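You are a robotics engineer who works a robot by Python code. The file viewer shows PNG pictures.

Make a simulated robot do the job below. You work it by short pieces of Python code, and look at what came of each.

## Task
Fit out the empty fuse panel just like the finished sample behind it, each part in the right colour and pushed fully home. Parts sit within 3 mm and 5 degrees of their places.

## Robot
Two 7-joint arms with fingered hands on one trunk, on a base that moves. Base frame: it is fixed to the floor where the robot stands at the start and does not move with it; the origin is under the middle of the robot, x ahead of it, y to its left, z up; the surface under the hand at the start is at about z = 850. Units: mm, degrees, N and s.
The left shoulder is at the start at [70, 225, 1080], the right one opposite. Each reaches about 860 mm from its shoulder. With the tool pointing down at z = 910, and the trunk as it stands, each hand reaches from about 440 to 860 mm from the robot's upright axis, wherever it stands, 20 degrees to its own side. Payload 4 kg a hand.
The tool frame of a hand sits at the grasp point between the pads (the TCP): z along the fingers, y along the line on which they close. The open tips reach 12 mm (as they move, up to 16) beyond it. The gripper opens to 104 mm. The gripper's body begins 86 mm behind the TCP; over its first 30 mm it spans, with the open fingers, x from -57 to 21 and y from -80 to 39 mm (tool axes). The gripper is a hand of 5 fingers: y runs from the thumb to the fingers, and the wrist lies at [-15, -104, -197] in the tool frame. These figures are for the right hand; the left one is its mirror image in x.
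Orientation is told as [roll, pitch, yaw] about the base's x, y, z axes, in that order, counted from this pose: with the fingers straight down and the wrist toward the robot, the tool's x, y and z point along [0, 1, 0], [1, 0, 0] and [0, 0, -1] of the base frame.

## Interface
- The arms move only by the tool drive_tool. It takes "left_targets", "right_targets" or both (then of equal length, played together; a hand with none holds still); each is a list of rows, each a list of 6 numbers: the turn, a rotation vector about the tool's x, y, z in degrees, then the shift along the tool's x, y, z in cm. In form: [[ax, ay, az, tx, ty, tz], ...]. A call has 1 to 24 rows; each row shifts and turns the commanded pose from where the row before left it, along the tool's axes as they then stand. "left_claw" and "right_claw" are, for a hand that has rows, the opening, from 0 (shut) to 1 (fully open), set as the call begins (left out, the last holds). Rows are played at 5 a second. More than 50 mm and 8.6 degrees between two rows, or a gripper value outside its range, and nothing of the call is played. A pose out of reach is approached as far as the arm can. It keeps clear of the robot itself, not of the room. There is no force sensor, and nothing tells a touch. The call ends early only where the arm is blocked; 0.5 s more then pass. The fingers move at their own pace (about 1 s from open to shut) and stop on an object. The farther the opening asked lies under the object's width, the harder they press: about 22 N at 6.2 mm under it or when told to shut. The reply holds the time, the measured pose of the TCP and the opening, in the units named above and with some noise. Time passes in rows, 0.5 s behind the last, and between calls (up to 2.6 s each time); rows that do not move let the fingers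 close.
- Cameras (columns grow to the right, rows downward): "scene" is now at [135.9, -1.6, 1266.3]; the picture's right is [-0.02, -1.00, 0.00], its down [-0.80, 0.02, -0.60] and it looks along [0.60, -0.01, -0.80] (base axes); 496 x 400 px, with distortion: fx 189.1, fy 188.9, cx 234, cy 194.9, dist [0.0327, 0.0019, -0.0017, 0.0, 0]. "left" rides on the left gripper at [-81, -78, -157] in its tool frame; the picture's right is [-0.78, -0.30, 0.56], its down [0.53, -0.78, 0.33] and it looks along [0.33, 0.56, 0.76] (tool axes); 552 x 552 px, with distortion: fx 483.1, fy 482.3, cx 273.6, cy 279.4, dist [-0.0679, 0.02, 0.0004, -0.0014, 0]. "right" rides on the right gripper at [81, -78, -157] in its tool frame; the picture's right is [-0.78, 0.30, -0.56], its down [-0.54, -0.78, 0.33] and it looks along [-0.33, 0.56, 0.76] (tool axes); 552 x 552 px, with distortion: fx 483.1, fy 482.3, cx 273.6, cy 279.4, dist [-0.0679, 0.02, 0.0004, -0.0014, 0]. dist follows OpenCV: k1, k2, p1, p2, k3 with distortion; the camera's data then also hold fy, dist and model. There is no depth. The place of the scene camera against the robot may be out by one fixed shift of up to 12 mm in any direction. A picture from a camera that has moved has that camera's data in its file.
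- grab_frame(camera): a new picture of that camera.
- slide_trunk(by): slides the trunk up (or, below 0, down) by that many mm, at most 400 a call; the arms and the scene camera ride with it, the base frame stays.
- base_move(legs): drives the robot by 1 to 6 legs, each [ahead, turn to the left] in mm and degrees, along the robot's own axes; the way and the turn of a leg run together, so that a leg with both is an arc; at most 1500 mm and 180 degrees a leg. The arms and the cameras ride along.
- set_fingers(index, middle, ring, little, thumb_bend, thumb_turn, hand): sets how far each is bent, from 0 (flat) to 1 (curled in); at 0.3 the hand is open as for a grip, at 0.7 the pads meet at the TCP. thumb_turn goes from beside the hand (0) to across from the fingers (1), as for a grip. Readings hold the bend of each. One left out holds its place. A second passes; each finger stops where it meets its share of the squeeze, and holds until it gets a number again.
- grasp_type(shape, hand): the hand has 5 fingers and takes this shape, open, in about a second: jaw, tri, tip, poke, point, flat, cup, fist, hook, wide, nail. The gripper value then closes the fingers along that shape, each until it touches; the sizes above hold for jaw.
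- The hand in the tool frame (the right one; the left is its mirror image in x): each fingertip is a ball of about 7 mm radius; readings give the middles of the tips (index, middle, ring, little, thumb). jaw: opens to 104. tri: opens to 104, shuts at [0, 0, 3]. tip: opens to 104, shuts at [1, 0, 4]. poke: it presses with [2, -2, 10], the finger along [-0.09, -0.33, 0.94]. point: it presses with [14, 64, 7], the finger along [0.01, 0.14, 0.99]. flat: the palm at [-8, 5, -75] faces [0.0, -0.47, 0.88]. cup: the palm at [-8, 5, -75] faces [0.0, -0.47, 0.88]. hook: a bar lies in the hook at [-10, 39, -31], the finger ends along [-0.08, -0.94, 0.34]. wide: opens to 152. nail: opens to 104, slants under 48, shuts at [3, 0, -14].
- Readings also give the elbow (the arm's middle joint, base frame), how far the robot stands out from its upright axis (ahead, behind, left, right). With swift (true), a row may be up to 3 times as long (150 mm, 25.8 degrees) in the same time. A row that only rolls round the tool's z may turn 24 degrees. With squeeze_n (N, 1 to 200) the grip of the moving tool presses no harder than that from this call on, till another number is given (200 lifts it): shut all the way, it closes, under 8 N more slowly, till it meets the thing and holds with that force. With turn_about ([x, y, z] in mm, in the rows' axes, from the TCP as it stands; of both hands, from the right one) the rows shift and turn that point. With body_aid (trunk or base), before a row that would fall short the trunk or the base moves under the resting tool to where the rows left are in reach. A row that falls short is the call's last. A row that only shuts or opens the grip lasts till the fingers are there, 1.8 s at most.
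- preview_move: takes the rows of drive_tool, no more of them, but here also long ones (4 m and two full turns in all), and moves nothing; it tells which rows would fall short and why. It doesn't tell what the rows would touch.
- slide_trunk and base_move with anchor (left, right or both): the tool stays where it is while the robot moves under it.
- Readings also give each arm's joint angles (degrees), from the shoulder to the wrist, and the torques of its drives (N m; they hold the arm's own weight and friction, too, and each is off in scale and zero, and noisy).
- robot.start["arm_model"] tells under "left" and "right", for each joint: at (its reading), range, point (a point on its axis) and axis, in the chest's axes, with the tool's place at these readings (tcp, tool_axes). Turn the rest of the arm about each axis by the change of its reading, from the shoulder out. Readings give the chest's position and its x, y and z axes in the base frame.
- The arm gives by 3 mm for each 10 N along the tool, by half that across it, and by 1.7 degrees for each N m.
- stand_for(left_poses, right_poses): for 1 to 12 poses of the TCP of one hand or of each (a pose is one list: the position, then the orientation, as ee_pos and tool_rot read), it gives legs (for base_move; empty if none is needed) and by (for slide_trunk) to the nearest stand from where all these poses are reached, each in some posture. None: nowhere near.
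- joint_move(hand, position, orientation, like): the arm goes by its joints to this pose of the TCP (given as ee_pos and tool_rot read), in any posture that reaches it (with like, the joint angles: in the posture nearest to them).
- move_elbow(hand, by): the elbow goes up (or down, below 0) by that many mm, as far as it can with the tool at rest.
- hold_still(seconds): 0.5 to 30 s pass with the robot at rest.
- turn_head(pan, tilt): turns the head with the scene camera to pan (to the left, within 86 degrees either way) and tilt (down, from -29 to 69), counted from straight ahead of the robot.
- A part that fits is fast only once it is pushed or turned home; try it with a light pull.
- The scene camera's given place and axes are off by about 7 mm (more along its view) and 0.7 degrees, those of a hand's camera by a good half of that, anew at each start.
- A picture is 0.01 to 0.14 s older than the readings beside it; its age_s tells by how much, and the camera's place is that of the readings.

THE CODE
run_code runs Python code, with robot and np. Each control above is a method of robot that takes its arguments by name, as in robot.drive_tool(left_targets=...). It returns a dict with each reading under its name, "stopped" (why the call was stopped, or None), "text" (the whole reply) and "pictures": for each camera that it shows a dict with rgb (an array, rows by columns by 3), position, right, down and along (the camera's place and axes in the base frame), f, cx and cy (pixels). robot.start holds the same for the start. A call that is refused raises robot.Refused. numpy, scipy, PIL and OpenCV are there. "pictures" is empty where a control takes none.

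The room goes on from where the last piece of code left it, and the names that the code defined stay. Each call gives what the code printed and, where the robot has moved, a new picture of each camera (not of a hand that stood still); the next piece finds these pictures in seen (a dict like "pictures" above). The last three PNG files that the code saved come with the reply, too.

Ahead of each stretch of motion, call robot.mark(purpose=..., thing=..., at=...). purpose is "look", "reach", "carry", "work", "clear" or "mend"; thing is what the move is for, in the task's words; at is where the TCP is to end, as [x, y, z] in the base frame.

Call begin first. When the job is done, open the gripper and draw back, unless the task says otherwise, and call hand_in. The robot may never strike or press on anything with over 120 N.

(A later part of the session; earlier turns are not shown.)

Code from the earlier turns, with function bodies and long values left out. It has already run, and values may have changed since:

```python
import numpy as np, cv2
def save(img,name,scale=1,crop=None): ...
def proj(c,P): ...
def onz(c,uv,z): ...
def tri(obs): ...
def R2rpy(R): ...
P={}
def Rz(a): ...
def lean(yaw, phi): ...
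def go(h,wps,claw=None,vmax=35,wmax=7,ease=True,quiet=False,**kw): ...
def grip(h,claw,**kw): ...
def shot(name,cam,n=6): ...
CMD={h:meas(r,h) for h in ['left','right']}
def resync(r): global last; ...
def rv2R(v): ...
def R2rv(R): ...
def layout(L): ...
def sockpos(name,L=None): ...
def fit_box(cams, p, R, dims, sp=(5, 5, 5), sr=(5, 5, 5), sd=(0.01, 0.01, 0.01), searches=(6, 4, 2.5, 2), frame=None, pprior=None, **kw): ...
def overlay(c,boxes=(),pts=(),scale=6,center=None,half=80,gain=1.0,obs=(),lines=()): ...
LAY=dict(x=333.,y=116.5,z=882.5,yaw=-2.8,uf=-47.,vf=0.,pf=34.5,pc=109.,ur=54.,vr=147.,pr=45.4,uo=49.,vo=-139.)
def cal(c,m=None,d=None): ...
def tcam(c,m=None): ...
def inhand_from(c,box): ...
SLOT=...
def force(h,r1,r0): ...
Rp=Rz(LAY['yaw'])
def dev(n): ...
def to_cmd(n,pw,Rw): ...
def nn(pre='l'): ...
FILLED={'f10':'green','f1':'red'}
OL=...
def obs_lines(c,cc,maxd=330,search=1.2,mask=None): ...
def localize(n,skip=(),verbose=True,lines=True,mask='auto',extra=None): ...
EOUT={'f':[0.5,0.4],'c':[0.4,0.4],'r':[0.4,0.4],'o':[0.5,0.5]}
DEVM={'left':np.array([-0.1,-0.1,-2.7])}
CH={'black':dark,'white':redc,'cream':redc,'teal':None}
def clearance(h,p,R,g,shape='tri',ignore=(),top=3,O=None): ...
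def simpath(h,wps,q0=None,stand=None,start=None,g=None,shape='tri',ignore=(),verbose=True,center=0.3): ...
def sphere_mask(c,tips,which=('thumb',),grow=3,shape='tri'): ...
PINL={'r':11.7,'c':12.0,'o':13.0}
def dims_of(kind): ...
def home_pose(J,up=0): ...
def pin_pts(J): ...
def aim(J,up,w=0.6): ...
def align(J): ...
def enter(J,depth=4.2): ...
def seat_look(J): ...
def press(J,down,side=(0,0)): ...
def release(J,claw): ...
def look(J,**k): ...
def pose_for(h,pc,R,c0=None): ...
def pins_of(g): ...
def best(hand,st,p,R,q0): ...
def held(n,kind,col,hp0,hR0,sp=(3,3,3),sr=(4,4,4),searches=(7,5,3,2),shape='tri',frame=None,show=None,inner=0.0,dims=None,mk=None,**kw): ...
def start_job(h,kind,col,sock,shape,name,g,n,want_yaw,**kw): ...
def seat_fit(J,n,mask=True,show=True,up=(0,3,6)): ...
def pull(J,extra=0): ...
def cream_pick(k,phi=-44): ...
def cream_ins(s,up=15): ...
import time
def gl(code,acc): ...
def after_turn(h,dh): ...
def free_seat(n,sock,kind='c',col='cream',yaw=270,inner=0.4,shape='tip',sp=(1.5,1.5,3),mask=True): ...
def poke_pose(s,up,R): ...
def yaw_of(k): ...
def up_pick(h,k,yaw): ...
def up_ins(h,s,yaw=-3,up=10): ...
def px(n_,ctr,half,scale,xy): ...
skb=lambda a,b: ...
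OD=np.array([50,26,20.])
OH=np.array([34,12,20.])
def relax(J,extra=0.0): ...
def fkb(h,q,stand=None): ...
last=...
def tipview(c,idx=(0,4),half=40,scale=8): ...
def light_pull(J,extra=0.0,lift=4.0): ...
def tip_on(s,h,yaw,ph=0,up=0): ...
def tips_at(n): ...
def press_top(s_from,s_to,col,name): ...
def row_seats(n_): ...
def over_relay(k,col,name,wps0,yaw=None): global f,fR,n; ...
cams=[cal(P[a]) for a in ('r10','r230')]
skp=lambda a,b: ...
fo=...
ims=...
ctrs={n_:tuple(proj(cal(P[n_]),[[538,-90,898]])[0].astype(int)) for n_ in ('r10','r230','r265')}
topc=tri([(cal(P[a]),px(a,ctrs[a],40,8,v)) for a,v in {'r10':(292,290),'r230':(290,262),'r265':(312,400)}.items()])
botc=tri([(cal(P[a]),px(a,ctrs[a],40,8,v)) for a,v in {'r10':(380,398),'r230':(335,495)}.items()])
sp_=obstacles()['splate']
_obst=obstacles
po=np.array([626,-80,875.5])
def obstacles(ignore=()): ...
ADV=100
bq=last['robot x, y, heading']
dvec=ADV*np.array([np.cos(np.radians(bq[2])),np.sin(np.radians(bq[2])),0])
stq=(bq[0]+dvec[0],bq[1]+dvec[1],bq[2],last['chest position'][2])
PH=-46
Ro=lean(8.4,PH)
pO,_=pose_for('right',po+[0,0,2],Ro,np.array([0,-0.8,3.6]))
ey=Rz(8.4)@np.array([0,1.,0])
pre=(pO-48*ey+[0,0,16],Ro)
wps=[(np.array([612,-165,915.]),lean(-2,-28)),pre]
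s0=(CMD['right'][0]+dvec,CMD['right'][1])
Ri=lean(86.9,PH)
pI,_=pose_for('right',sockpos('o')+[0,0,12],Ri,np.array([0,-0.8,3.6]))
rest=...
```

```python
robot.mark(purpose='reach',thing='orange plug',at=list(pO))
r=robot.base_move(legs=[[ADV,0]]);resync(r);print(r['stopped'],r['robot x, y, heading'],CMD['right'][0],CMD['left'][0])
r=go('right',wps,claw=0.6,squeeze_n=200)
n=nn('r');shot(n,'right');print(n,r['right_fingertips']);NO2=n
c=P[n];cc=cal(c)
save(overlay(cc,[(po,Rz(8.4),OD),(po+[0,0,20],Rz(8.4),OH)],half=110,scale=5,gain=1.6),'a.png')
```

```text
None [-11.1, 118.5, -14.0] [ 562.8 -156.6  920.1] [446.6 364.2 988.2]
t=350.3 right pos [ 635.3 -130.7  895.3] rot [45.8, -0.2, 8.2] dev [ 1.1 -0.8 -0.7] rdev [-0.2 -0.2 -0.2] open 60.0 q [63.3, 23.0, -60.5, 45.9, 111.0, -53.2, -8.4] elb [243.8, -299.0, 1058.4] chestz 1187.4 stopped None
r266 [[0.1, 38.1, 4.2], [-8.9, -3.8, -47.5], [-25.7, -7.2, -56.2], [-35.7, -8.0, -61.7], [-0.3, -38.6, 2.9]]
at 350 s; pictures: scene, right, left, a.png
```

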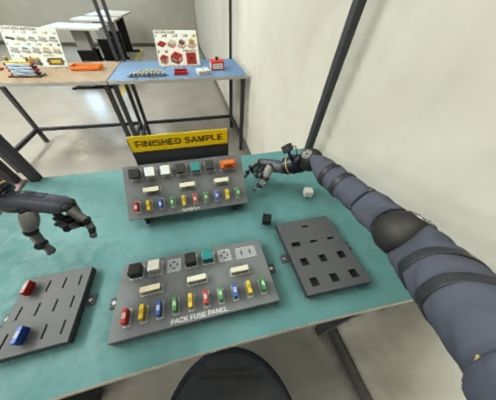

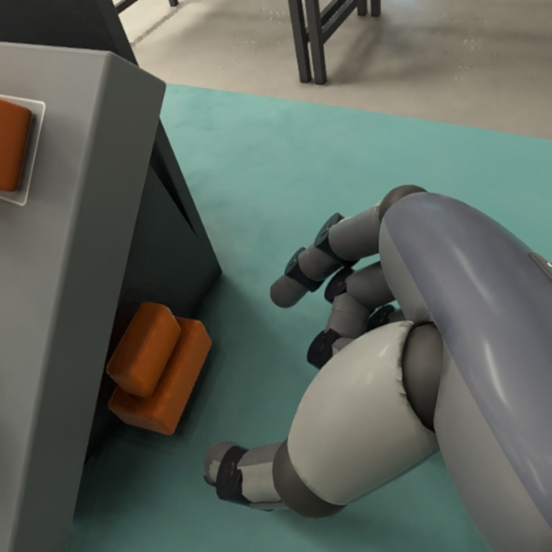

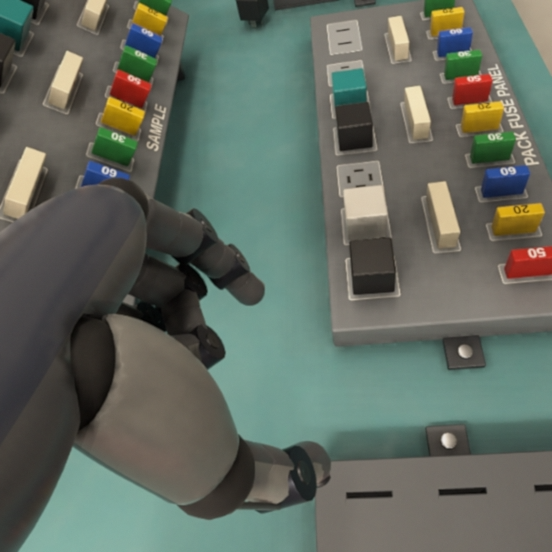

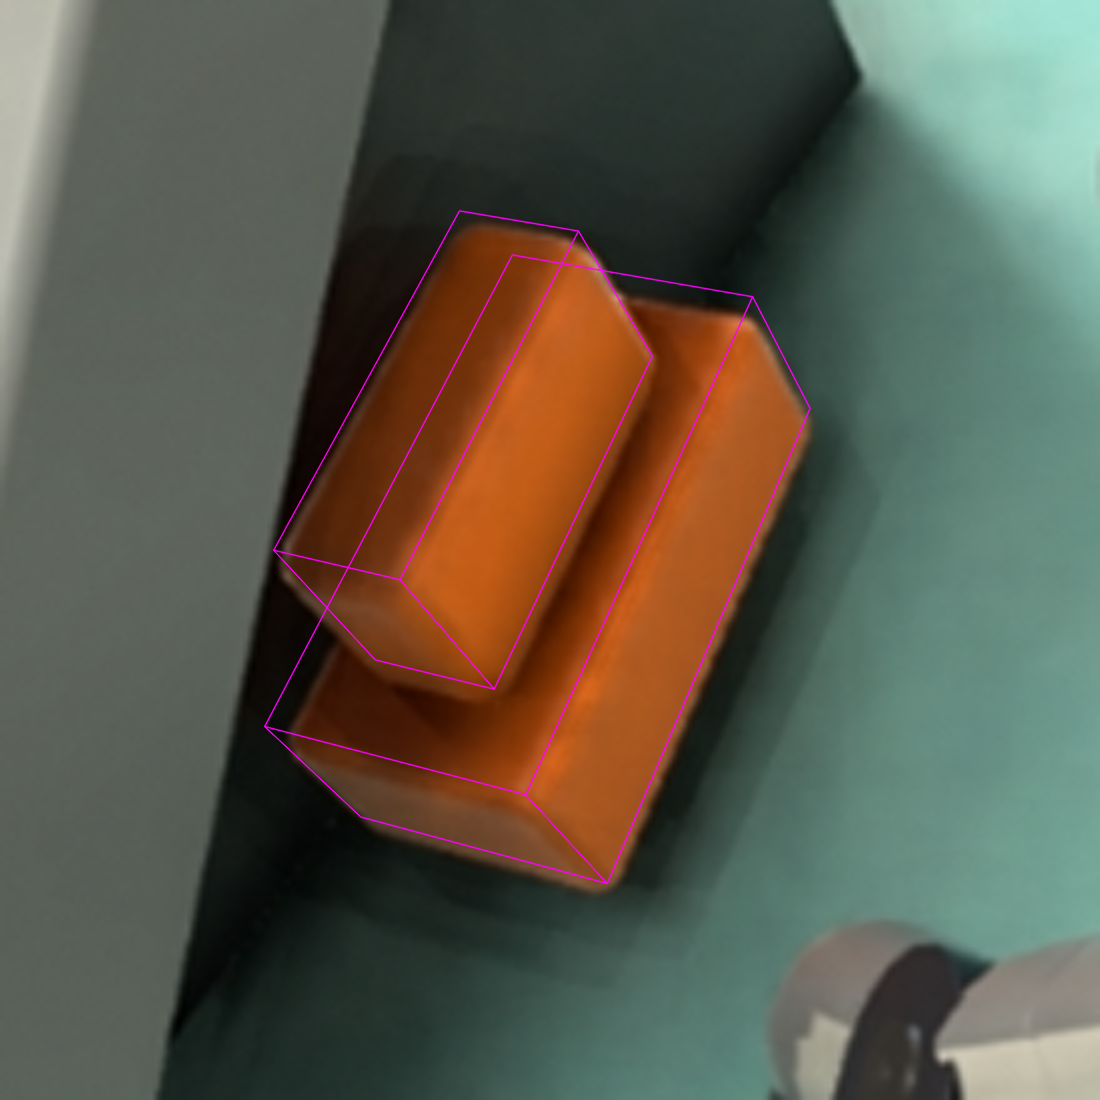

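```python
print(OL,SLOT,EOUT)
from scipy.optimize import least_squares
from scipy.ndimage import map_coordinates, gaussian_filter1d
ANG=np.linspace(0,2*np.pi,16,endpoint=False)
def rbox_hull(c,p,R,d,rad):
    cs=p+(np.array([[i,j,k] for i in(-1,1) for j in(-1,1) for k in(-1,1)])*(np.array(d)/2-rad))@R.T
    v=cs-c['position'];v/=np.linalg.norm(v,axis=1)[:,None]
    e1=np.cross(v,c['right']);e1/=np.linalg.norm(e1,axis=1)[:,None];e2=np.cross(v,e1)
    pts=(cs[:,None]+rad*(np.cos(ANG)[None,:,None]*e1[:,None]+np.sin(ANG)[None,:,None]*e2[:,None])).reshape(-1,3)
    uv=proj(c,pts);idx=cv2.convexHull(uv.astype(np.float32),returnPoints=False)[:,0];return uv[idx]
def hull_sd(H,pts):
    a=H;b_=np.roll(H,-1,0);e=b_-a;L=np.linalg.norm(e,axis=1);ok=L>1e-6;a=a[ok];e=e[ok]/L[ok,None]
    nn_=np.stack([e[:,1],-e[:,0]],1)
    if ((H.mean(0)-a)*nn_).sum(1).mean()>0: nn_=-nn_
    D=np.einsum('pkj,kj->pk',pts[:,None]-a[None],nn_);i=D.argmax(1);return D.max(1),nn_[i]
def plug_hulls(c,p,R,m):
    L,W,H,l,w,h,r1,r2=m
    return [rbox_hull(c,p,R,(L,W,H),r1),rbox_hull(c,p+R[:,2]*(H/2+(h-6)/2),R,(l,w,h+6),r2)]
def plug_sd(c,p,R,m,pts):
    s=[hull_sd(H,pts)[0] for H in plug_hulls(c,p,R,m)];return np.minimum(*s)
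def plug_obs(c,p,R,m,search,mask=None,minst=4):
    im=c['rgb'].astype(float);ch=im[...,0]-0.5*im[...,1]-0.5*im[...,2]
    Hs=plug_hulls(c,p,R,m);out=[]
    for i,H in enumerate(Hs):
        Hc=np.vstack([H,H[:1]]);s=np.r_[0,np.cumsum(np.linalg.norm(np.diff(Hc,axis=0),axis=1))]
        t=np.arange(0,s[-1],2.0);pts=np.stack([np.interp(t,s,Hc[:,0]),np.interp(t,s,Hc[:,1])],1)
        nr=hull_sd(H,pts)[1];keep=hull_sd(Hs[1-i],pts)[0]>3
        for q,n_ in zip(pts[keep],nr[keep]):
            if mask is not None and mask[int(np.clip(round(q[1]),0,551)),int(np.clip(round(q[0]),0,551))]: continue
            o=np.arange(-search-2,search+2.01,0.25);pp=q+o[:,None]*n_
            v=map_coordinates(ch,[pp[:,1],pp[:,0]],order=1);gq=-gaussian_filter1d(v,3,order=1)*4
            j=8+np.argmax(gq[8:-8])
            if gq[j]<minst or j in(8,len(o)-9): continue
            w_=np.maximum(gq[j-6:j+7]-0.5*gq[j],0);out.append(q+n_*(w_@o[j-6:j+7]/w_.sum()))
    return np.array(out)
def fit_plug(cams,p,R,m,sp=(4,4,4),sr=(3,3,3),sm=0.001,masks=None,searches=(8,5,3,2),frame=None):
    m=np.array(m,float);x=np.zeros(14);sig=np.r_[sp,sr,np.ones(8)*sm];F=np.eye(3) if frame is None else frame
    def mk_(x): return p+F@x[:3],rv2R(x[3:6])@R,m+x[6:]
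    for s in searches:
        obs=[plug_obs(c,*mk_(x),s,None if masks is None else masks[i]) for i,c in enumerate(cams)]
        def res(z):
            xx=z*sig;r_=np.concatenate([plug_sd(c,*mk_(xx),o) for c,o in zip(cams,obs)])/0.35
            return np.r_[np.sign(r_)*np.sqrt(np.log1p(r_**2)),z]
        so=least_squares(res,x/sig,diff_step=None,x_scale=1.0,max_nfev=15,jac=lambda z:np.stack([(res(z+np.eye(14)[i]*0.02/max(sig[i],0.02))-res(z-np.eye(14)[i]*0.02/max(sig[i],0.02)))/(0.04/max(sig[i],0.02)) for i in range(14)],1));x=so.x*sig
    pp,RR,mm=mk_(x);rr=np.concatenate([plug_sd(c,pp,RR,mm,o) for c,o in zip(cams,obs)])
    return dict(p=pp,R=RR,m=mm,d=mm[:3],n=len(rr),inl=float((abs(rr)<0.6).mean()),mad=float(np.median(abs(rr))),pobs=obs,sd=np.sqrt(np.diag(np.linalg.inv(so.jac.T@so.jac)))*sig)
def show_plug(c,f,i=0,half=100,scale=5,gain=1.6):
    uv=proj(c,[f['p']+f['R'][:,2]*8])[0].astype(int);uv=np.clip(uv,half,551-half)
    im=overlay(c,[],center=tuple(uv),half=half,scale=scale,gain=gain).copy();o=uv-half
    for H in plug_hulls(c,f['p'],f['R'],f['m']): cv2.polylines(im,[np.round((H-o+0.5)*scale).astype(np.int32)],True,(255,0,255),1,cv2.LINE_AA)
    for q in f['pobs'][i]: cv2.circle(im,tuple(np.round((q-o+0.5)*scale).astype(int)),2,(255,255,0),-1)
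    return im
t0=time.time()
fo=fit_plug([cal(P[NO2])],po+[-1.5,-1,0],Rz(8.4),[50,26,18,34,12,20,2,3],sp=(4,4,1),sr=(0.2,0.2,3),sm=np.array([0.01,2,2,2,2,2,1,1]))
print(fo['p'],R2rv(fo['R']),fo['m'],fo['n'],fo['inl'],fo['mad'],fo['sd'],time.time()-t0)
save(show_plug(cal(P[NO2]),fo),'a.png')
```

```text
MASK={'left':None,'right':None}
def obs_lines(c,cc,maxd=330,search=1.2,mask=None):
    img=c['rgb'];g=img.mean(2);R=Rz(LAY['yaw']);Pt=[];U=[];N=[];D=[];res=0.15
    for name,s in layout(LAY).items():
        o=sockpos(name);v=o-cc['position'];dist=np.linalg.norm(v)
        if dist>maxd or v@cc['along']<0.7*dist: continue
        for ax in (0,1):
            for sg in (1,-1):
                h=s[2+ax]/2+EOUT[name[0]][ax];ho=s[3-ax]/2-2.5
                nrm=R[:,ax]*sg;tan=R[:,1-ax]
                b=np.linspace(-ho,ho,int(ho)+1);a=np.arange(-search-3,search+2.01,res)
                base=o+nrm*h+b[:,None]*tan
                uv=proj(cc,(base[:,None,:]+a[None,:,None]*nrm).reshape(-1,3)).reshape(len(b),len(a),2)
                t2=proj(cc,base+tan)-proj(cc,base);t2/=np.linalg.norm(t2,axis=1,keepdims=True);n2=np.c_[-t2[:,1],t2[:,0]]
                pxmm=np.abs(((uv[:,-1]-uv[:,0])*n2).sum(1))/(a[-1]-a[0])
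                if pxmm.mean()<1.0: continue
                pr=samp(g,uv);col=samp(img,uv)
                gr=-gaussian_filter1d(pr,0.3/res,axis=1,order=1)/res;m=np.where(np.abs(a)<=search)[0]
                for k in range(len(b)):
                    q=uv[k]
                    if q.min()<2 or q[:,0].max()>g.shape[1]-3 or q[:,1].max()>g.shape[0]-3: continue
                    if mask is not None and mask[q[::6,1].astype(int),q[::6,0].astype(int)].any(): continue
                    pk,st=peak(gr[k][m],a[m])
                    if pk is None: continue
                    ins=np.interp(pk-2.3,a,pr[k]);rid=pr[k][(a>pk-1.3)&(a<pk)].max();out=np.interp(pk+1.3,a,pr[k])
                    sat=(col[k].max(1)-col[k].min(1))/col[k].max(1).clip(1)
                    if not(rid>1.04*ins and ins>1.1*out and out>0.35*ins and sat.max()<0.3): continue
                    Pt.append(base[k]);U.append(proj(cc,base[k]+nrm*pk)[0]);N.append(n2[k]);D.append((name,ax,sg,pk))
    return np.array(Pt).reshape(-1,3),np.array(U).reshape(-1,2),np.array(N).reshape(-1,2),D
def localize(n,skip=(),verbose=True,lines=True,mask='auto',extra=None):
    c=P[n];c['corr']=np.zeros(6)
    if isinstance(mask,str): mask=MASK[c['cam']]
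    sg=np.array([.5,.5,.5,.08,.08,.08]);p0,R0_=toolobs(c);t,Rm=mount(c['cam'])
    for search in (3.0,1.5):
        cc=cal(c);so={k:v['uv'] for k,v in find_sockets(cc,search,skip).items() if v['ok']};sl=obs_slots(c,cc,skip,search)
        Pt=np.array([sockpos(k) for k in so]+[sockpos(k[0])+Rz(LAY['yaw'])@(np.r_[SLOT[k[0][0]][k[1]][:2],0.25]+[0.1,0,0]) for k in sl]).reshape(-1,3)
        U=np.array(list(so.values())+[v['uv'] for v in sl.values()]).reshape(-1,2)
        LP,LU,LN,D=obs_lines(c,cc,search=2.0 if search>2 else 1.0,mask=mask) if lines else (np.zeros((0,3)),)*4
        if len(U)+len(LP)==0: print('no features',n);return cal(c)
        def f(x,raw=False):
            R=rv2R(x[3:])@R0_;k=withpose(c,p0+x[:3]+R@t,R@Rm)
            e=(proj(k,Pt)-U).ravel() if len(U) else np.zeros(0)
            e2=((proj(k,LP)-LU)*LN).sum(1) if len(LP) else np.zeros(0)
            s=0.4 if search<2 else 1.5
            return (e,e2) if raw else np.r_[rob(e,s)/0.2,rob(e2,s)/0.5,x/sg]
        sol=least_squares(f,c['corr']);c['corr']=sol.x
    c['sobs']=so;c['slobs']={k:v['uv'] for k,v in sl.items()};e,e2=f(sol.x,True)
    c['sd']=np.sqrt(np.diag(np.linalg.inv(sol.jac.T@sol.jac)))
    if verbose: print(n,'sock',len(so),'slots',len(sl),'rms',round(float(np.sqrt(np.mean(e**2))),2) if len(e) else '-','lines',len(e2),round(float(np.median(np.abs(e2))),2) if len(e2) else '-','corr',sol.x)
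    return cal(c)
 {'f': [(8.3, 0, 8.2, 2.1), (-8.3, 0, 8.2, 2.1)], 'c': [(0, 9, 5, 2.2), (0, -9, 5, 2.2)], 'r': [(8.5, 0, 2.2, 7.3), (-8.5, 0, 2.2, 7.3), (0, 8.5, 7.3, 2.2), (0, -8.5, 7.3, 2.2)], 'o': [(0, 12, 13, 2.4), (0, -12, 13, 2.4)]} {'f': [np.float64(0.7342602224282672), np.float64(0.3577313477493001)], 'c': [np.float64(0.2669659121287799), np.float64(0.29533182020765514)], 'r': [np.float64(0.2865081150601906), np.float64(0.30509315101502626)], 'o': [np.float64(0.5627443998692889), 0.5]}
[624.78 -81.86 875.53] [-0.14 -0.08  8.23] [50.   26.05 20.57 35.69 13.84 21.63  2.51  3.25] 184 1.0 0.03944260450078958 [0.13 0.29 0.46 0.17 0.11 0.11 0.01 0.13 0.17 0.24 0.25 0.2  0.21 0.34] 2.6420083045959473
at 350 s; pictures: a.png
```

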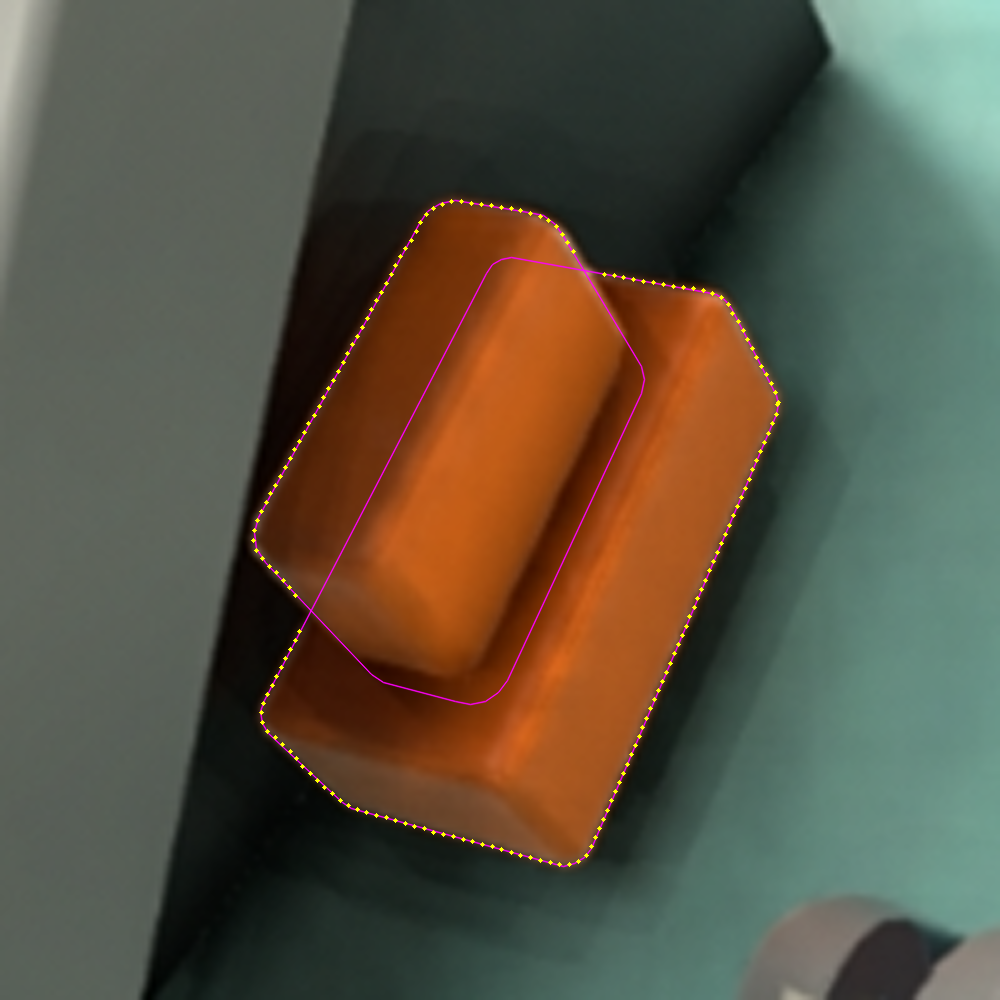

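```python
cc=cal(P[NO2]);O=obstacles()
im=P[NO2]['rgb'].copy();im=cv2.resize(np.clip(im*1.4,0,255).astype(np.uint8),None,fx=2,fy=2,interpolation=cv2.INTER_CUBIC)
def draw_line3(im,c,a,b_,s=2,col=(255,0,255)):
    pts=np.linspace(a,b_,40);pts=pts[((pts-c['position'])@c['along'])/np.linalg.norm(pts-c['position'],axis=1)>0.72]
    if len(pts)>1: cv2.polylines(im,[np.round((proj(c,pts)+0.5)*s).astype(np.int32)],False,col,1,cv2.LINE_AA)
for k,col in (('splate',(255,0,255)),('leg1',(0,255,255))):
    c_,R_,d_=O[k];V=lambda *a:c_+R_@(np.array(a)*d_/2)
    for z_ in (-1,1): draw_line3(im,cc,V(-1,-1,z_),V(1,-1,z_),col=col)
    for x_ in (-1,1): draw_line3(im,cc,V(x_,-1,-1),V(x_,-1,1),col=col)
save(im,'a.png')
yo=R2rv(fo['R'])[2];Ro=lean(yo,PH);ey=Rz(yo)@np.array([0,1.,0])
pO,_=pose_for('right',fo['p']+[0,0,2.0],Ro,np.array([0,-0.6,3.6]))
print(pO,clearance('right',pO,Ro,38,'tip',top=4),clearance('right',pO,Ro,31,'tip',top=2))
print(onz(cc,(221,271),852),onz(cc,(88,462),852))
```

```text
[625.75 -84.34 880.03] [(7.5, 'splate', 'thumb0'), (12.4, 'leg1', 'index0'), (17.5, 'table', 'index0'), (18.4, 'sign', 'index0')] [(9.4, 'splate', 'thumb1'), (13.8, 'leg1', 'index0')]
[[700.9  -63.41 852.  ]] [[577.79 -58.72 852.  ]]
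at 350 s; pictures: a.png
```

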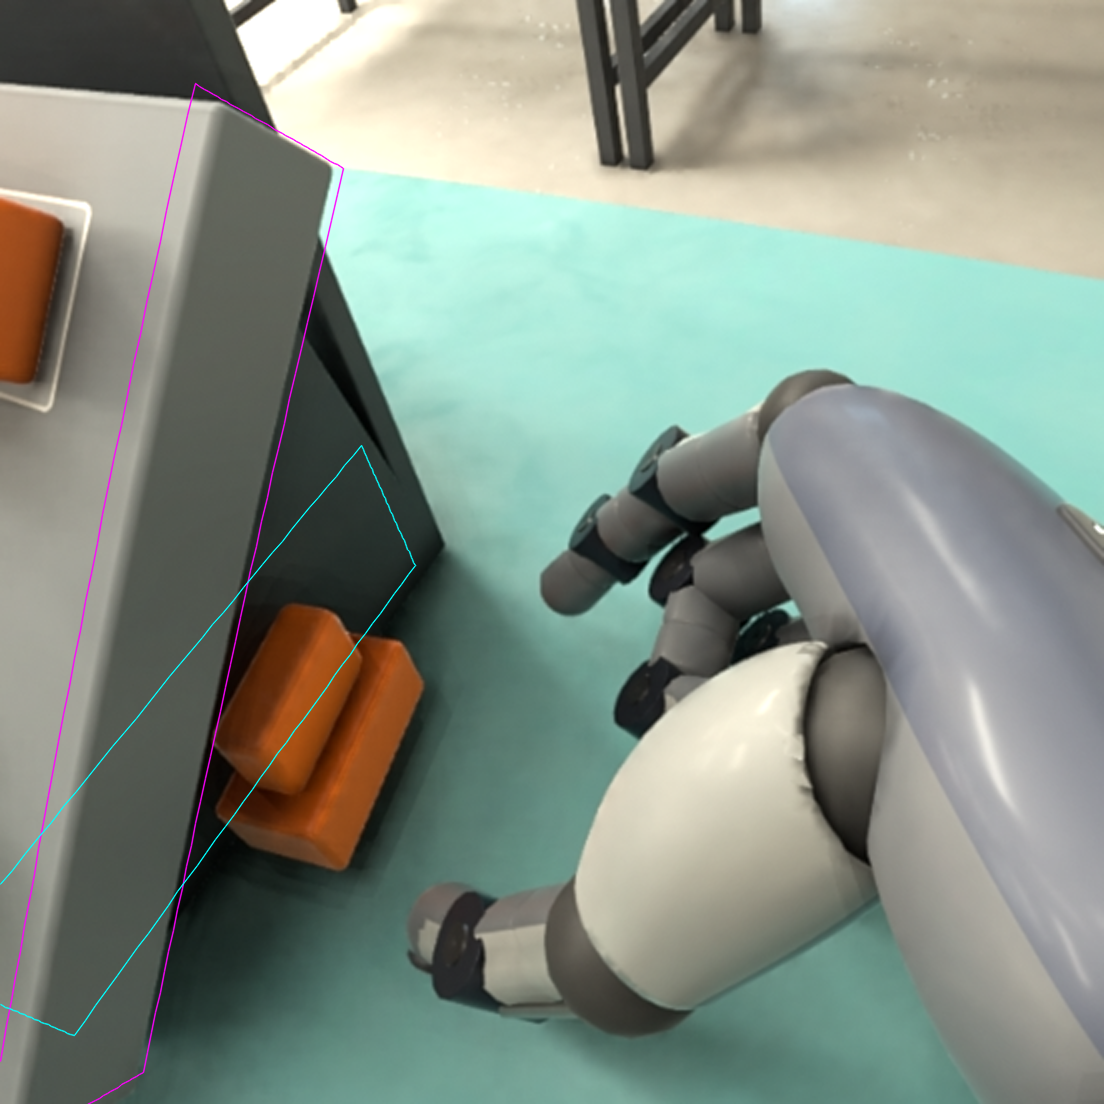

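```python
pcm,Rcm=to_cmd(NO2,pO,Ro)
rfree=last
r=go('right',[(pcm-22*ey+[0,0,3],Rcm),(pcm,Rcm)],vmax=14)
print(force('right',r,rfree)[0])
n=nn('r');shot(n,'right');print(n,r['right_fingertips']);NO3=n
c=P[n];cc=cal(c);mk=sphere_mask(c,c['tips'],('thumb',),3,'tip')
f=fit_plug([cc],fo['p'],fo['R'],fo['m'],sp=(3,3,3),sr=(0.5,0.5,1),masks=[mk])
print(f['p'],R2rv(f['R']),f['n'],f['inl'],f['mad'],f['sd'][:6]);ih=inhand_from(c,(f['p'],f['R']));print(ih)
print('pinch rel part',ih[1].T@(np.array([0,-0.3,3.5])-ih[0]))
save(show_plug(cc,f),'a.png')
```

```text
t=351.8 right pos [624.9 -83.2 880.7] rot [46.1, 0.3, 8.8] dev [ 1.2 -0.2 -0.2] rdev [-0.1  0.1  0.4] open 60.0 q [61.6, 23.1, -65.0, 53.7, 109.2, -46.9, -2.0] elb [243.6, -295.3, 1043.1] chestz 1187.4 stopped None
[ 0.63  1.12 -0.34]
r267 [[0.1, 38.1, 4.2], [-8.9, -3.8, -47.5], [-25.7, -7.2, -56.2], [-35.7, -8.0, -61.7], [-0.3, -38.6, 2.9]]
[624.92 -80.66 876.11] [-0.48  0.39  8.34] 130 0.9769230769230769 0.07686945327813371 [0.05 0.06 0.15 0.21 0.16 0.09]
(array([-1.63, -0.07,  5.53]), array([[-0.01,  0.69,  0.73],
       [ 1.  ,  0.01,  0.  ],
       [-0.  ,  0.73, -0.69]]))
pinch rel part [-0.23 -0.35  2.58]
at 352 s; pictures: scene, right, a.png
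```

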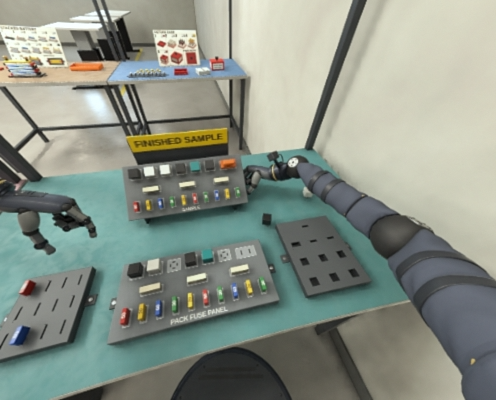

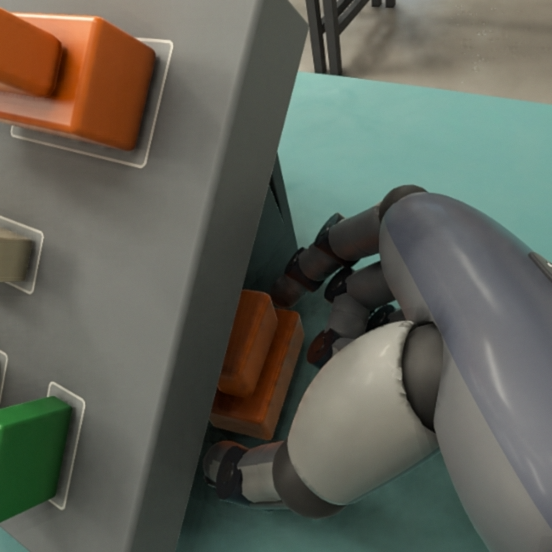

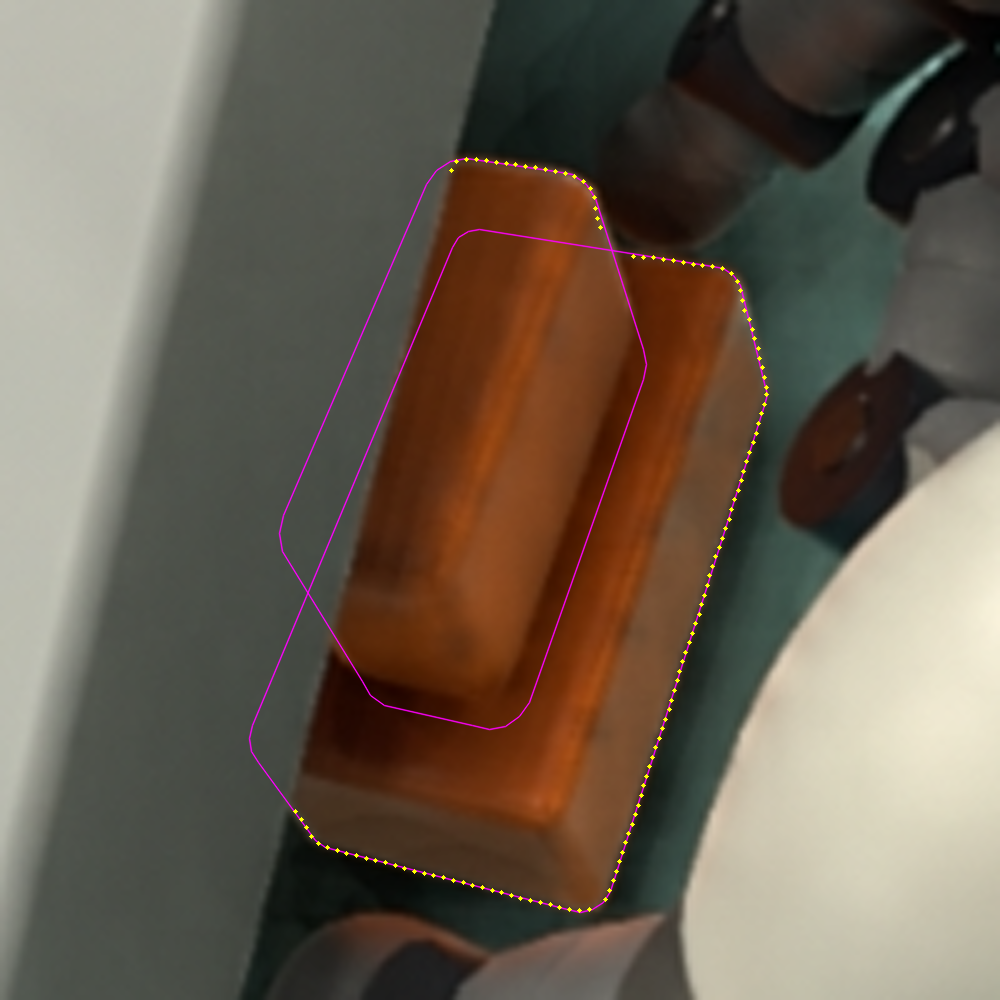

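```python
r=grip('right',0.0,squeeze_n=12);print(r['right_opening'],r['right_fingertips'])
robot.mark(purpose='carry',thing='orange plug',at=list(pI))
p_,R_=CMD['right']
r=go('right',[(p_+[0,0,4.5]-3*ey,R_),(p_+[0,0,6]-22*ey,R_),(p_+[-2,0,14]-48*ey,R_),(p_+[-14,0,40]-72*ey,R_)],vmax=18)
n=nn('r');shot(n,'right');print(n,r['right_fingertips']);NO4=n
c=P[n];mk=sphere_mask(c,c['tips'],('thumb',),3,'tip')
g=fit_plug([tcam(c)],ih[0],ih[1],fo['m'],sp=(3,3,3),sr=(3,3,3),masks=[mk])
print(g['p'],R2rv(g['R']@ih[1].T),g['n'],g['inl'],g['mad'],g['sd'][:6])
save(show_plug(tcam(c),g),'a.png')
```

```text
t=352.9 right pos [625.1 -83.3 880.7] rot [46.1, 0.3, 8.8] dev [ 1.4 -0.3 -0.2] rdev [-0.1  0.1  0.4] open 45.3 q [61.6, 23.1, -65.0, 53.7, 109.2, -47.0, -2.0] elb [243.6, -295.3, 1043.1] chestz 1187.4 stopped None
45.3 [[0.3, 29.0, 3.8], [-8.9, -3.4, -50.6], [-25.2, -7.3, -57.9], [-36.4, -8.0, -63.1], [0.1, -31.2, 3.2]]
t=354.6 right pos [ 622.2 -154.9  920. ] rot [46.1, 0.3, 8.6] dev [ 2.2 -0.7 -0.9] rdev [-0.1  0.1  0.2] open 44.0 q [64.4, 27.9, -60.4, 50.8, 111.5, -55.9, -5.9] elb [231.8, -321.8, 1068.6] chestz 1187.4 stopped None
r268 [[0.3, 29.0, 3.8], [-8.2, -1.8, -58.9], [-24.7, -3.2, -65.2], [-37.4, -5.9, -69.6], [0.1, -31.2, 3.2]]
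[-1.34 -2.05  5.42] [-0.3  -0.06 -0.62] 161 0.9751552795031055 0.06531288004070035 [0.08 0.09 0.15 0.14 0.08 0.09]
at 355 s; pictures: scene, right, a.png
```

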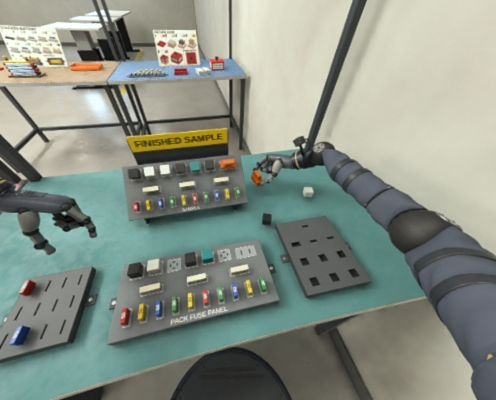

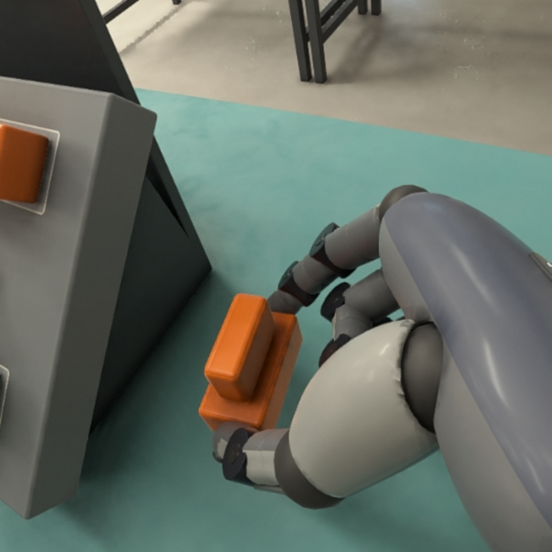

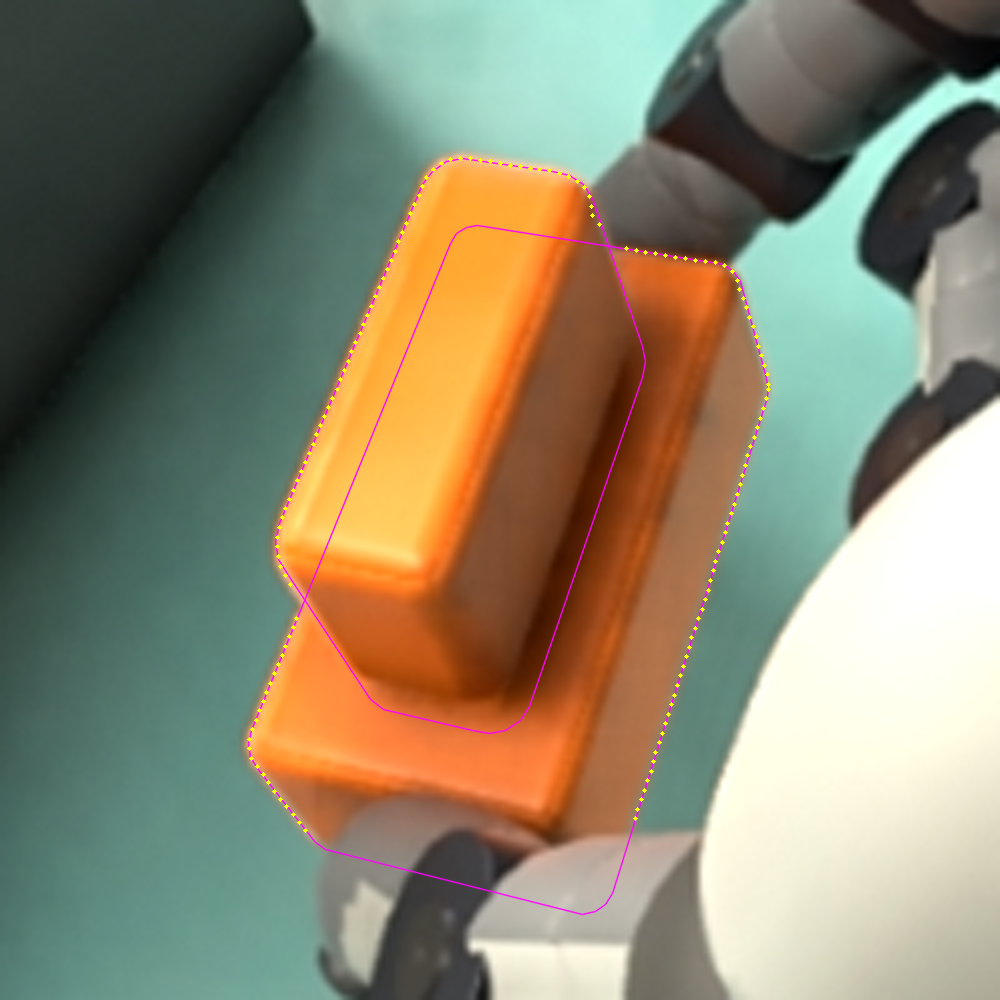

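```python
PM=fo['m'].copy();OD=np.array([50,26,20.]);PINL['o']=13.8
_held,_seat_fit=held,seat_fit
def held(n,kind,col,hp0,hR0,sp=(3,3,3),sr=(4,4,4),frame=None,**kw):
    if kind!='o': return _held(n,kind,col,hp0,hR0,sp=sp,sr=sr,frame=frame,**kw)
    c=P[n];mk=sphere_mask(c,c['tips'],('thumb',),3,'tip')
    g=fit_plug([tcam(c)],hp0,hR0,PM,sp=sp,sr=sr,masks=[mk],frame=frame,searches=(6,3,2));g['obs']=[];g['d']=OD
    print(' in hand',g['p'],R2rv(g['R']@hR0.T),'n',g['n'],'inl',round(g['inl'],2),'sd',g['sd'][:6]);return g
def seat_fit(J,n,mask=True,show=True,**kw):
    if J['kind']!='o': return _seat_fit(J,n,mask,show,**kw)
    c=P[n];cc=cal(c);p,R=home_pose(J);mk=sphere_mask(c,c['tips'],('thumb',),3,'tip') if mask else None;bst=None
    for u in (0,5):
        g=fit_plug([cc],p+[0,0,u],R,PM,sp=(0.3,0.3,5),sr=(1,1,1.5),masks=[mk],searches=(9,5,3,2))
        if bst is None or g['inl']*g['n']>bst['inl']*bst['n']: bst=g
    g=bst;J['gap']=(g['p']-p)[2]
    print(' seat',((g['p']-p)@Rp).round(2),R2rv(g['R']@R.T),g['n'],round(g['inl'],2),'in hand',inhand_from(c,(g['p'],g['R']))[0])
    if show: save(show_plug(cc,g,gain=1.2),'a.png')
J=start_job('right','o','orange','o','tip','orange plug',g,n,87,gain=1.1,sr=1.5)
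DEVM['right']=np.array([1.0,-0.3,-0.3])
a=aim(J,23,0);print(J['yaw'],a[0],R2rpy(a[1]))
wps=[(np.array([575,-175,945.]),lean(28,PH)),(np.array([470,-135,958.]),lean(60,PH)),(np.array([392,-50,950.]),lean(83,PH)),(a[0]+[0,0,16],a[1]),a]
simpath('right',wps,g=31,shape='tip')
r=go('right',wps)
look(J)
```

```text
90 [374.98 -27.09 915.58] [46.65  0.41 86.81]
  err 0.0 margin 37 q [ 69.  26. -58.  40. 117. -78. -24.] elb [ 247. -313. 1087.] cam 101
  err 0.0 margin 18 q [ 67.  27. -60.  54. 119. -97. -32.] elb [ 240. -319. 1080.] cam 86
  err 0.0 margin 14 q [  64.   23.  -64.   71.  119. -101.  -31.] elb [ 246. -297. 1059.] cam 84
  err 0.0 margin 15 q [  62.   21.  -67.   73.  118. -100.  -32.] elb [ 249. -285. 1048.] cam 85
  err 0.0 margin 16 q [ 61.  21. -67.  71. 117. -99. -34.] elb [ 247. -283. 1043.] cam 83
  hand (27.7, 'panel', 'index0') arm (60.1, 'srelays')
t=357.8 right pos [376.9 -27.1 914.9] rot [46.9, 0.6, 86.7] dev [ 1.9 -0.  -0.7] rdev [-0.2  0.3 -0.1] open 43.7 q [61.6, 20.3, -68.2, 70.6, 117.6, -99.1, -33.8] elb [247.9, -279.8, 1043.8] chestz 1187.6 stopped None
r269 sock 0 slots 1 rms 0.52 lines 61 0.08 corr [-3.4   0.88  0.56 -0.07  0.13  0.15]
 tool [374.01 -26.27 915.7 ] dev [-0.97  0.81  0.12]
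 in hand [-1.52 -1.79  5.66] [ 0.1   0.02 -0.04] n 159 inl 0.97 sd [0.02 0.04 0.18 0.15 0.08 0.09]
 body [-2.13  1.26 23.16] rot [-0.18  0.5  -0.14] tips [-2.33  1.17] err 2.36 tipz 9.36
at 358 s; pictures: scene, right, a.png
```

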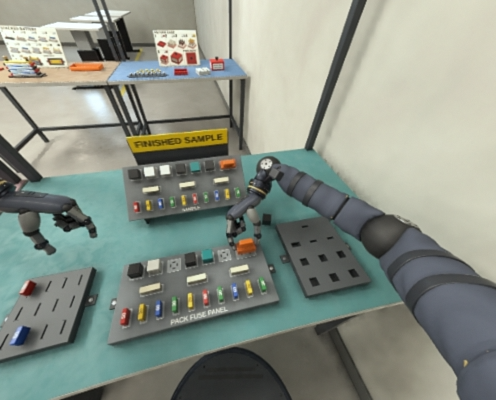

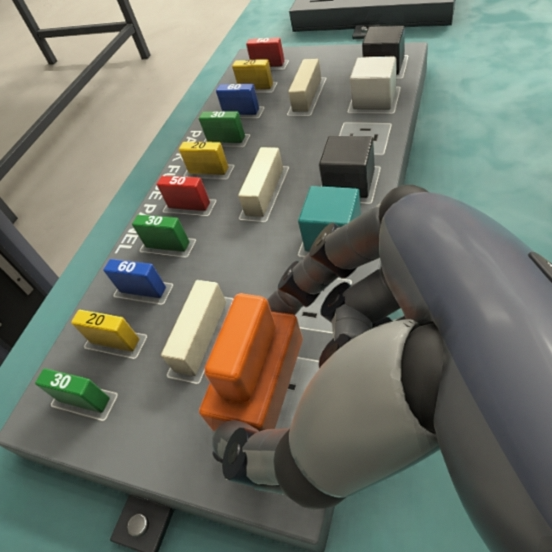

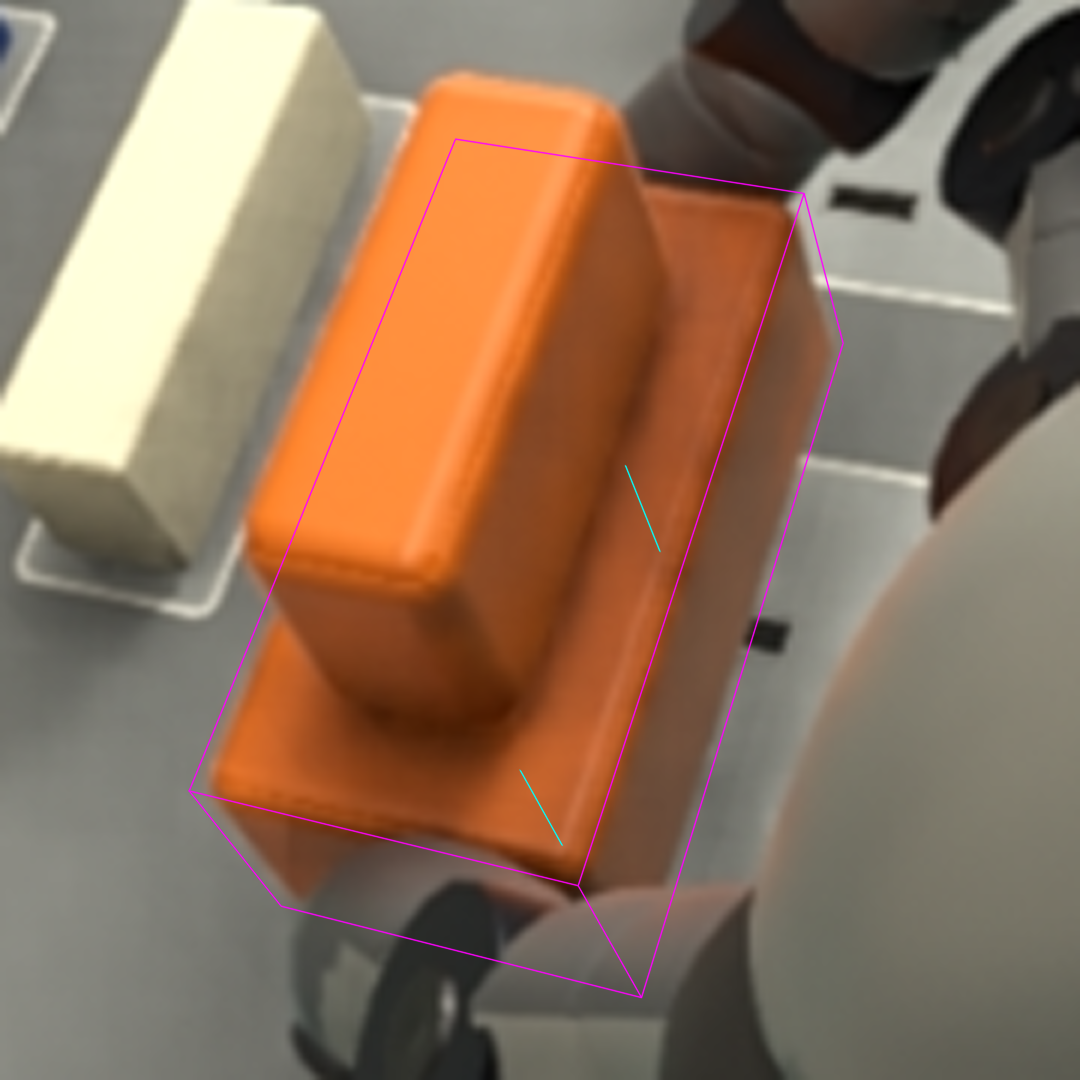

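```python
src2=OL[OL.index('def localize'):].replace("c['corr']=np.zeros(6)","c['corr']=BOFF[c['cam']].copy()").replace("sg=np.array([.5,.5,.5,.08,.08,.08])","sg=LSG").replace("x/sg]","(x-BOFF[c['cam']])/sg]").replace("for search in (3.0,1.5):","for search in (3.0,2.1,1.5):")
exec(src2)
BOFF={'left':np.zeros(6),'right':np.array([-3.4,0.9,0.3,0,0,0])};LSG=np.array([3,3,2,.3,.3,.3])
n=J['n'];c=P[n]
mk=sphere_mask(c,c['tips'],('thumb','index','middle','palm'),3,'tip').astype(np.uint8)
for H in plug_hulls(tcam(c),J['hp'],J['hR'],PM): cv2.fillConvexPoly(mk,np.round(H).astype(np.int32),1)
cc=localize(n,tuple(FILLED)+('o',),mask=mk);print(c['sd']);dev(n)
LP,LU,LN,D=obs_lines(c,cc,search=1.0,mask=mk)
import collections;acc=collections.defaultdict(list)
for d_ in D: acc[d_[:3]].append(d_[3])
print({k:(len(v),round(float(np.mean(v)),2)) for k,v in acc.items()})
im=cv2.resize(c['rgb'],None,fx=3,fy=3,interpolation=cv2.INTER_CUBIC)
for name,s in layout(LAY).items():
    o=sockpos(name);hx=s[2]/2+0.3;hy=s[3]/2+0.3
    q=proj(cc,[o+Rp@np.array([a*hx,b_*hy,0]) for a,b_ in((-1,-1),(1,-1),(1,1),(-1,1))])
    cv2.polylines(im,[np.round((q+0.5)*3).astype(np.int32)],True,(255,0,255),1,cv2.LINE_AA)
    if name in('o','r6','r3'):
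        for sx,sy,lx,ly in SLOT[name[0]]:
            q=proj(cc,[o+Rp@np.array([sx+a*lx/2,sy+b_*ly/2,0.25]) for a,b_ in((-1,-1),(1,-1),(1,1),(-1,1))])
            cv2.polylines(im,[np.round((q+0.5)*3).astype(np.int32)],True,(0,255,255),1,cv2.LINE_AA)
save(im[300:1400,100:1300],'a.png');print(layout(LAY)['o'])
```

```text
r269 sock 0 slots 1 rms 0.08 lines 81 0.09 corr [-3.3   1.15  0.26 -0.15  0.34  0.22]
[0.29 0.12 0.36 0.09 0.12 0.07]
 tool [374.11 -26.01 915.41] dev [-0.87  1.07 -0.18]
{('f6', 0, 1): (5, 0.07), ('f6', 1, 1): (1, 0.02), ('f6', 1, -1): (4, 0.02), ('f7', 0, 1): (4, 0.01), ('f7', 1, 1): (1, -0.02), ('f7', 1, -1): (4, 0.04), ('f8', 0, 1): (6, 0.01), ('f8', 1, 1): (1, -0.16), ('f8', 1, -1): (3, -0.06), ('f9', 0, 1): (3, -0.04), ('f9', 1, 1): (1, -0.18), ('f9', 1, -1): (1, -0.08), ('f10', 0, 1): (4, -0.04), ('f10', 1, 1): (1, -0.04), ('f10', 1, -1): (2, -0.14), ('c2', 0, 1): (19, 0.02), ('c2', 0, -1): (2, 0.08), ('c2', 1, -1): (3, 0.08), ('c3', 0, 1): (1, -0.02), ('c3', 0, -1): (1, -0.01), ('c3', 1, 1): (3, 0.04), ('c3', 1, -1): (3, 0.07), ('r4', 0, 1): (3, -0.06), ('r4', 1, 1): (1, -0.02), ('r6', 1, -1): (3, 0.02), ('o', 1, 1): (2, 0.06)}
(np.float64(49.969779094198266), np.float64(-139.99186060952124), 31.5, 55.0)
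at 358 s; pictures: a.png
```

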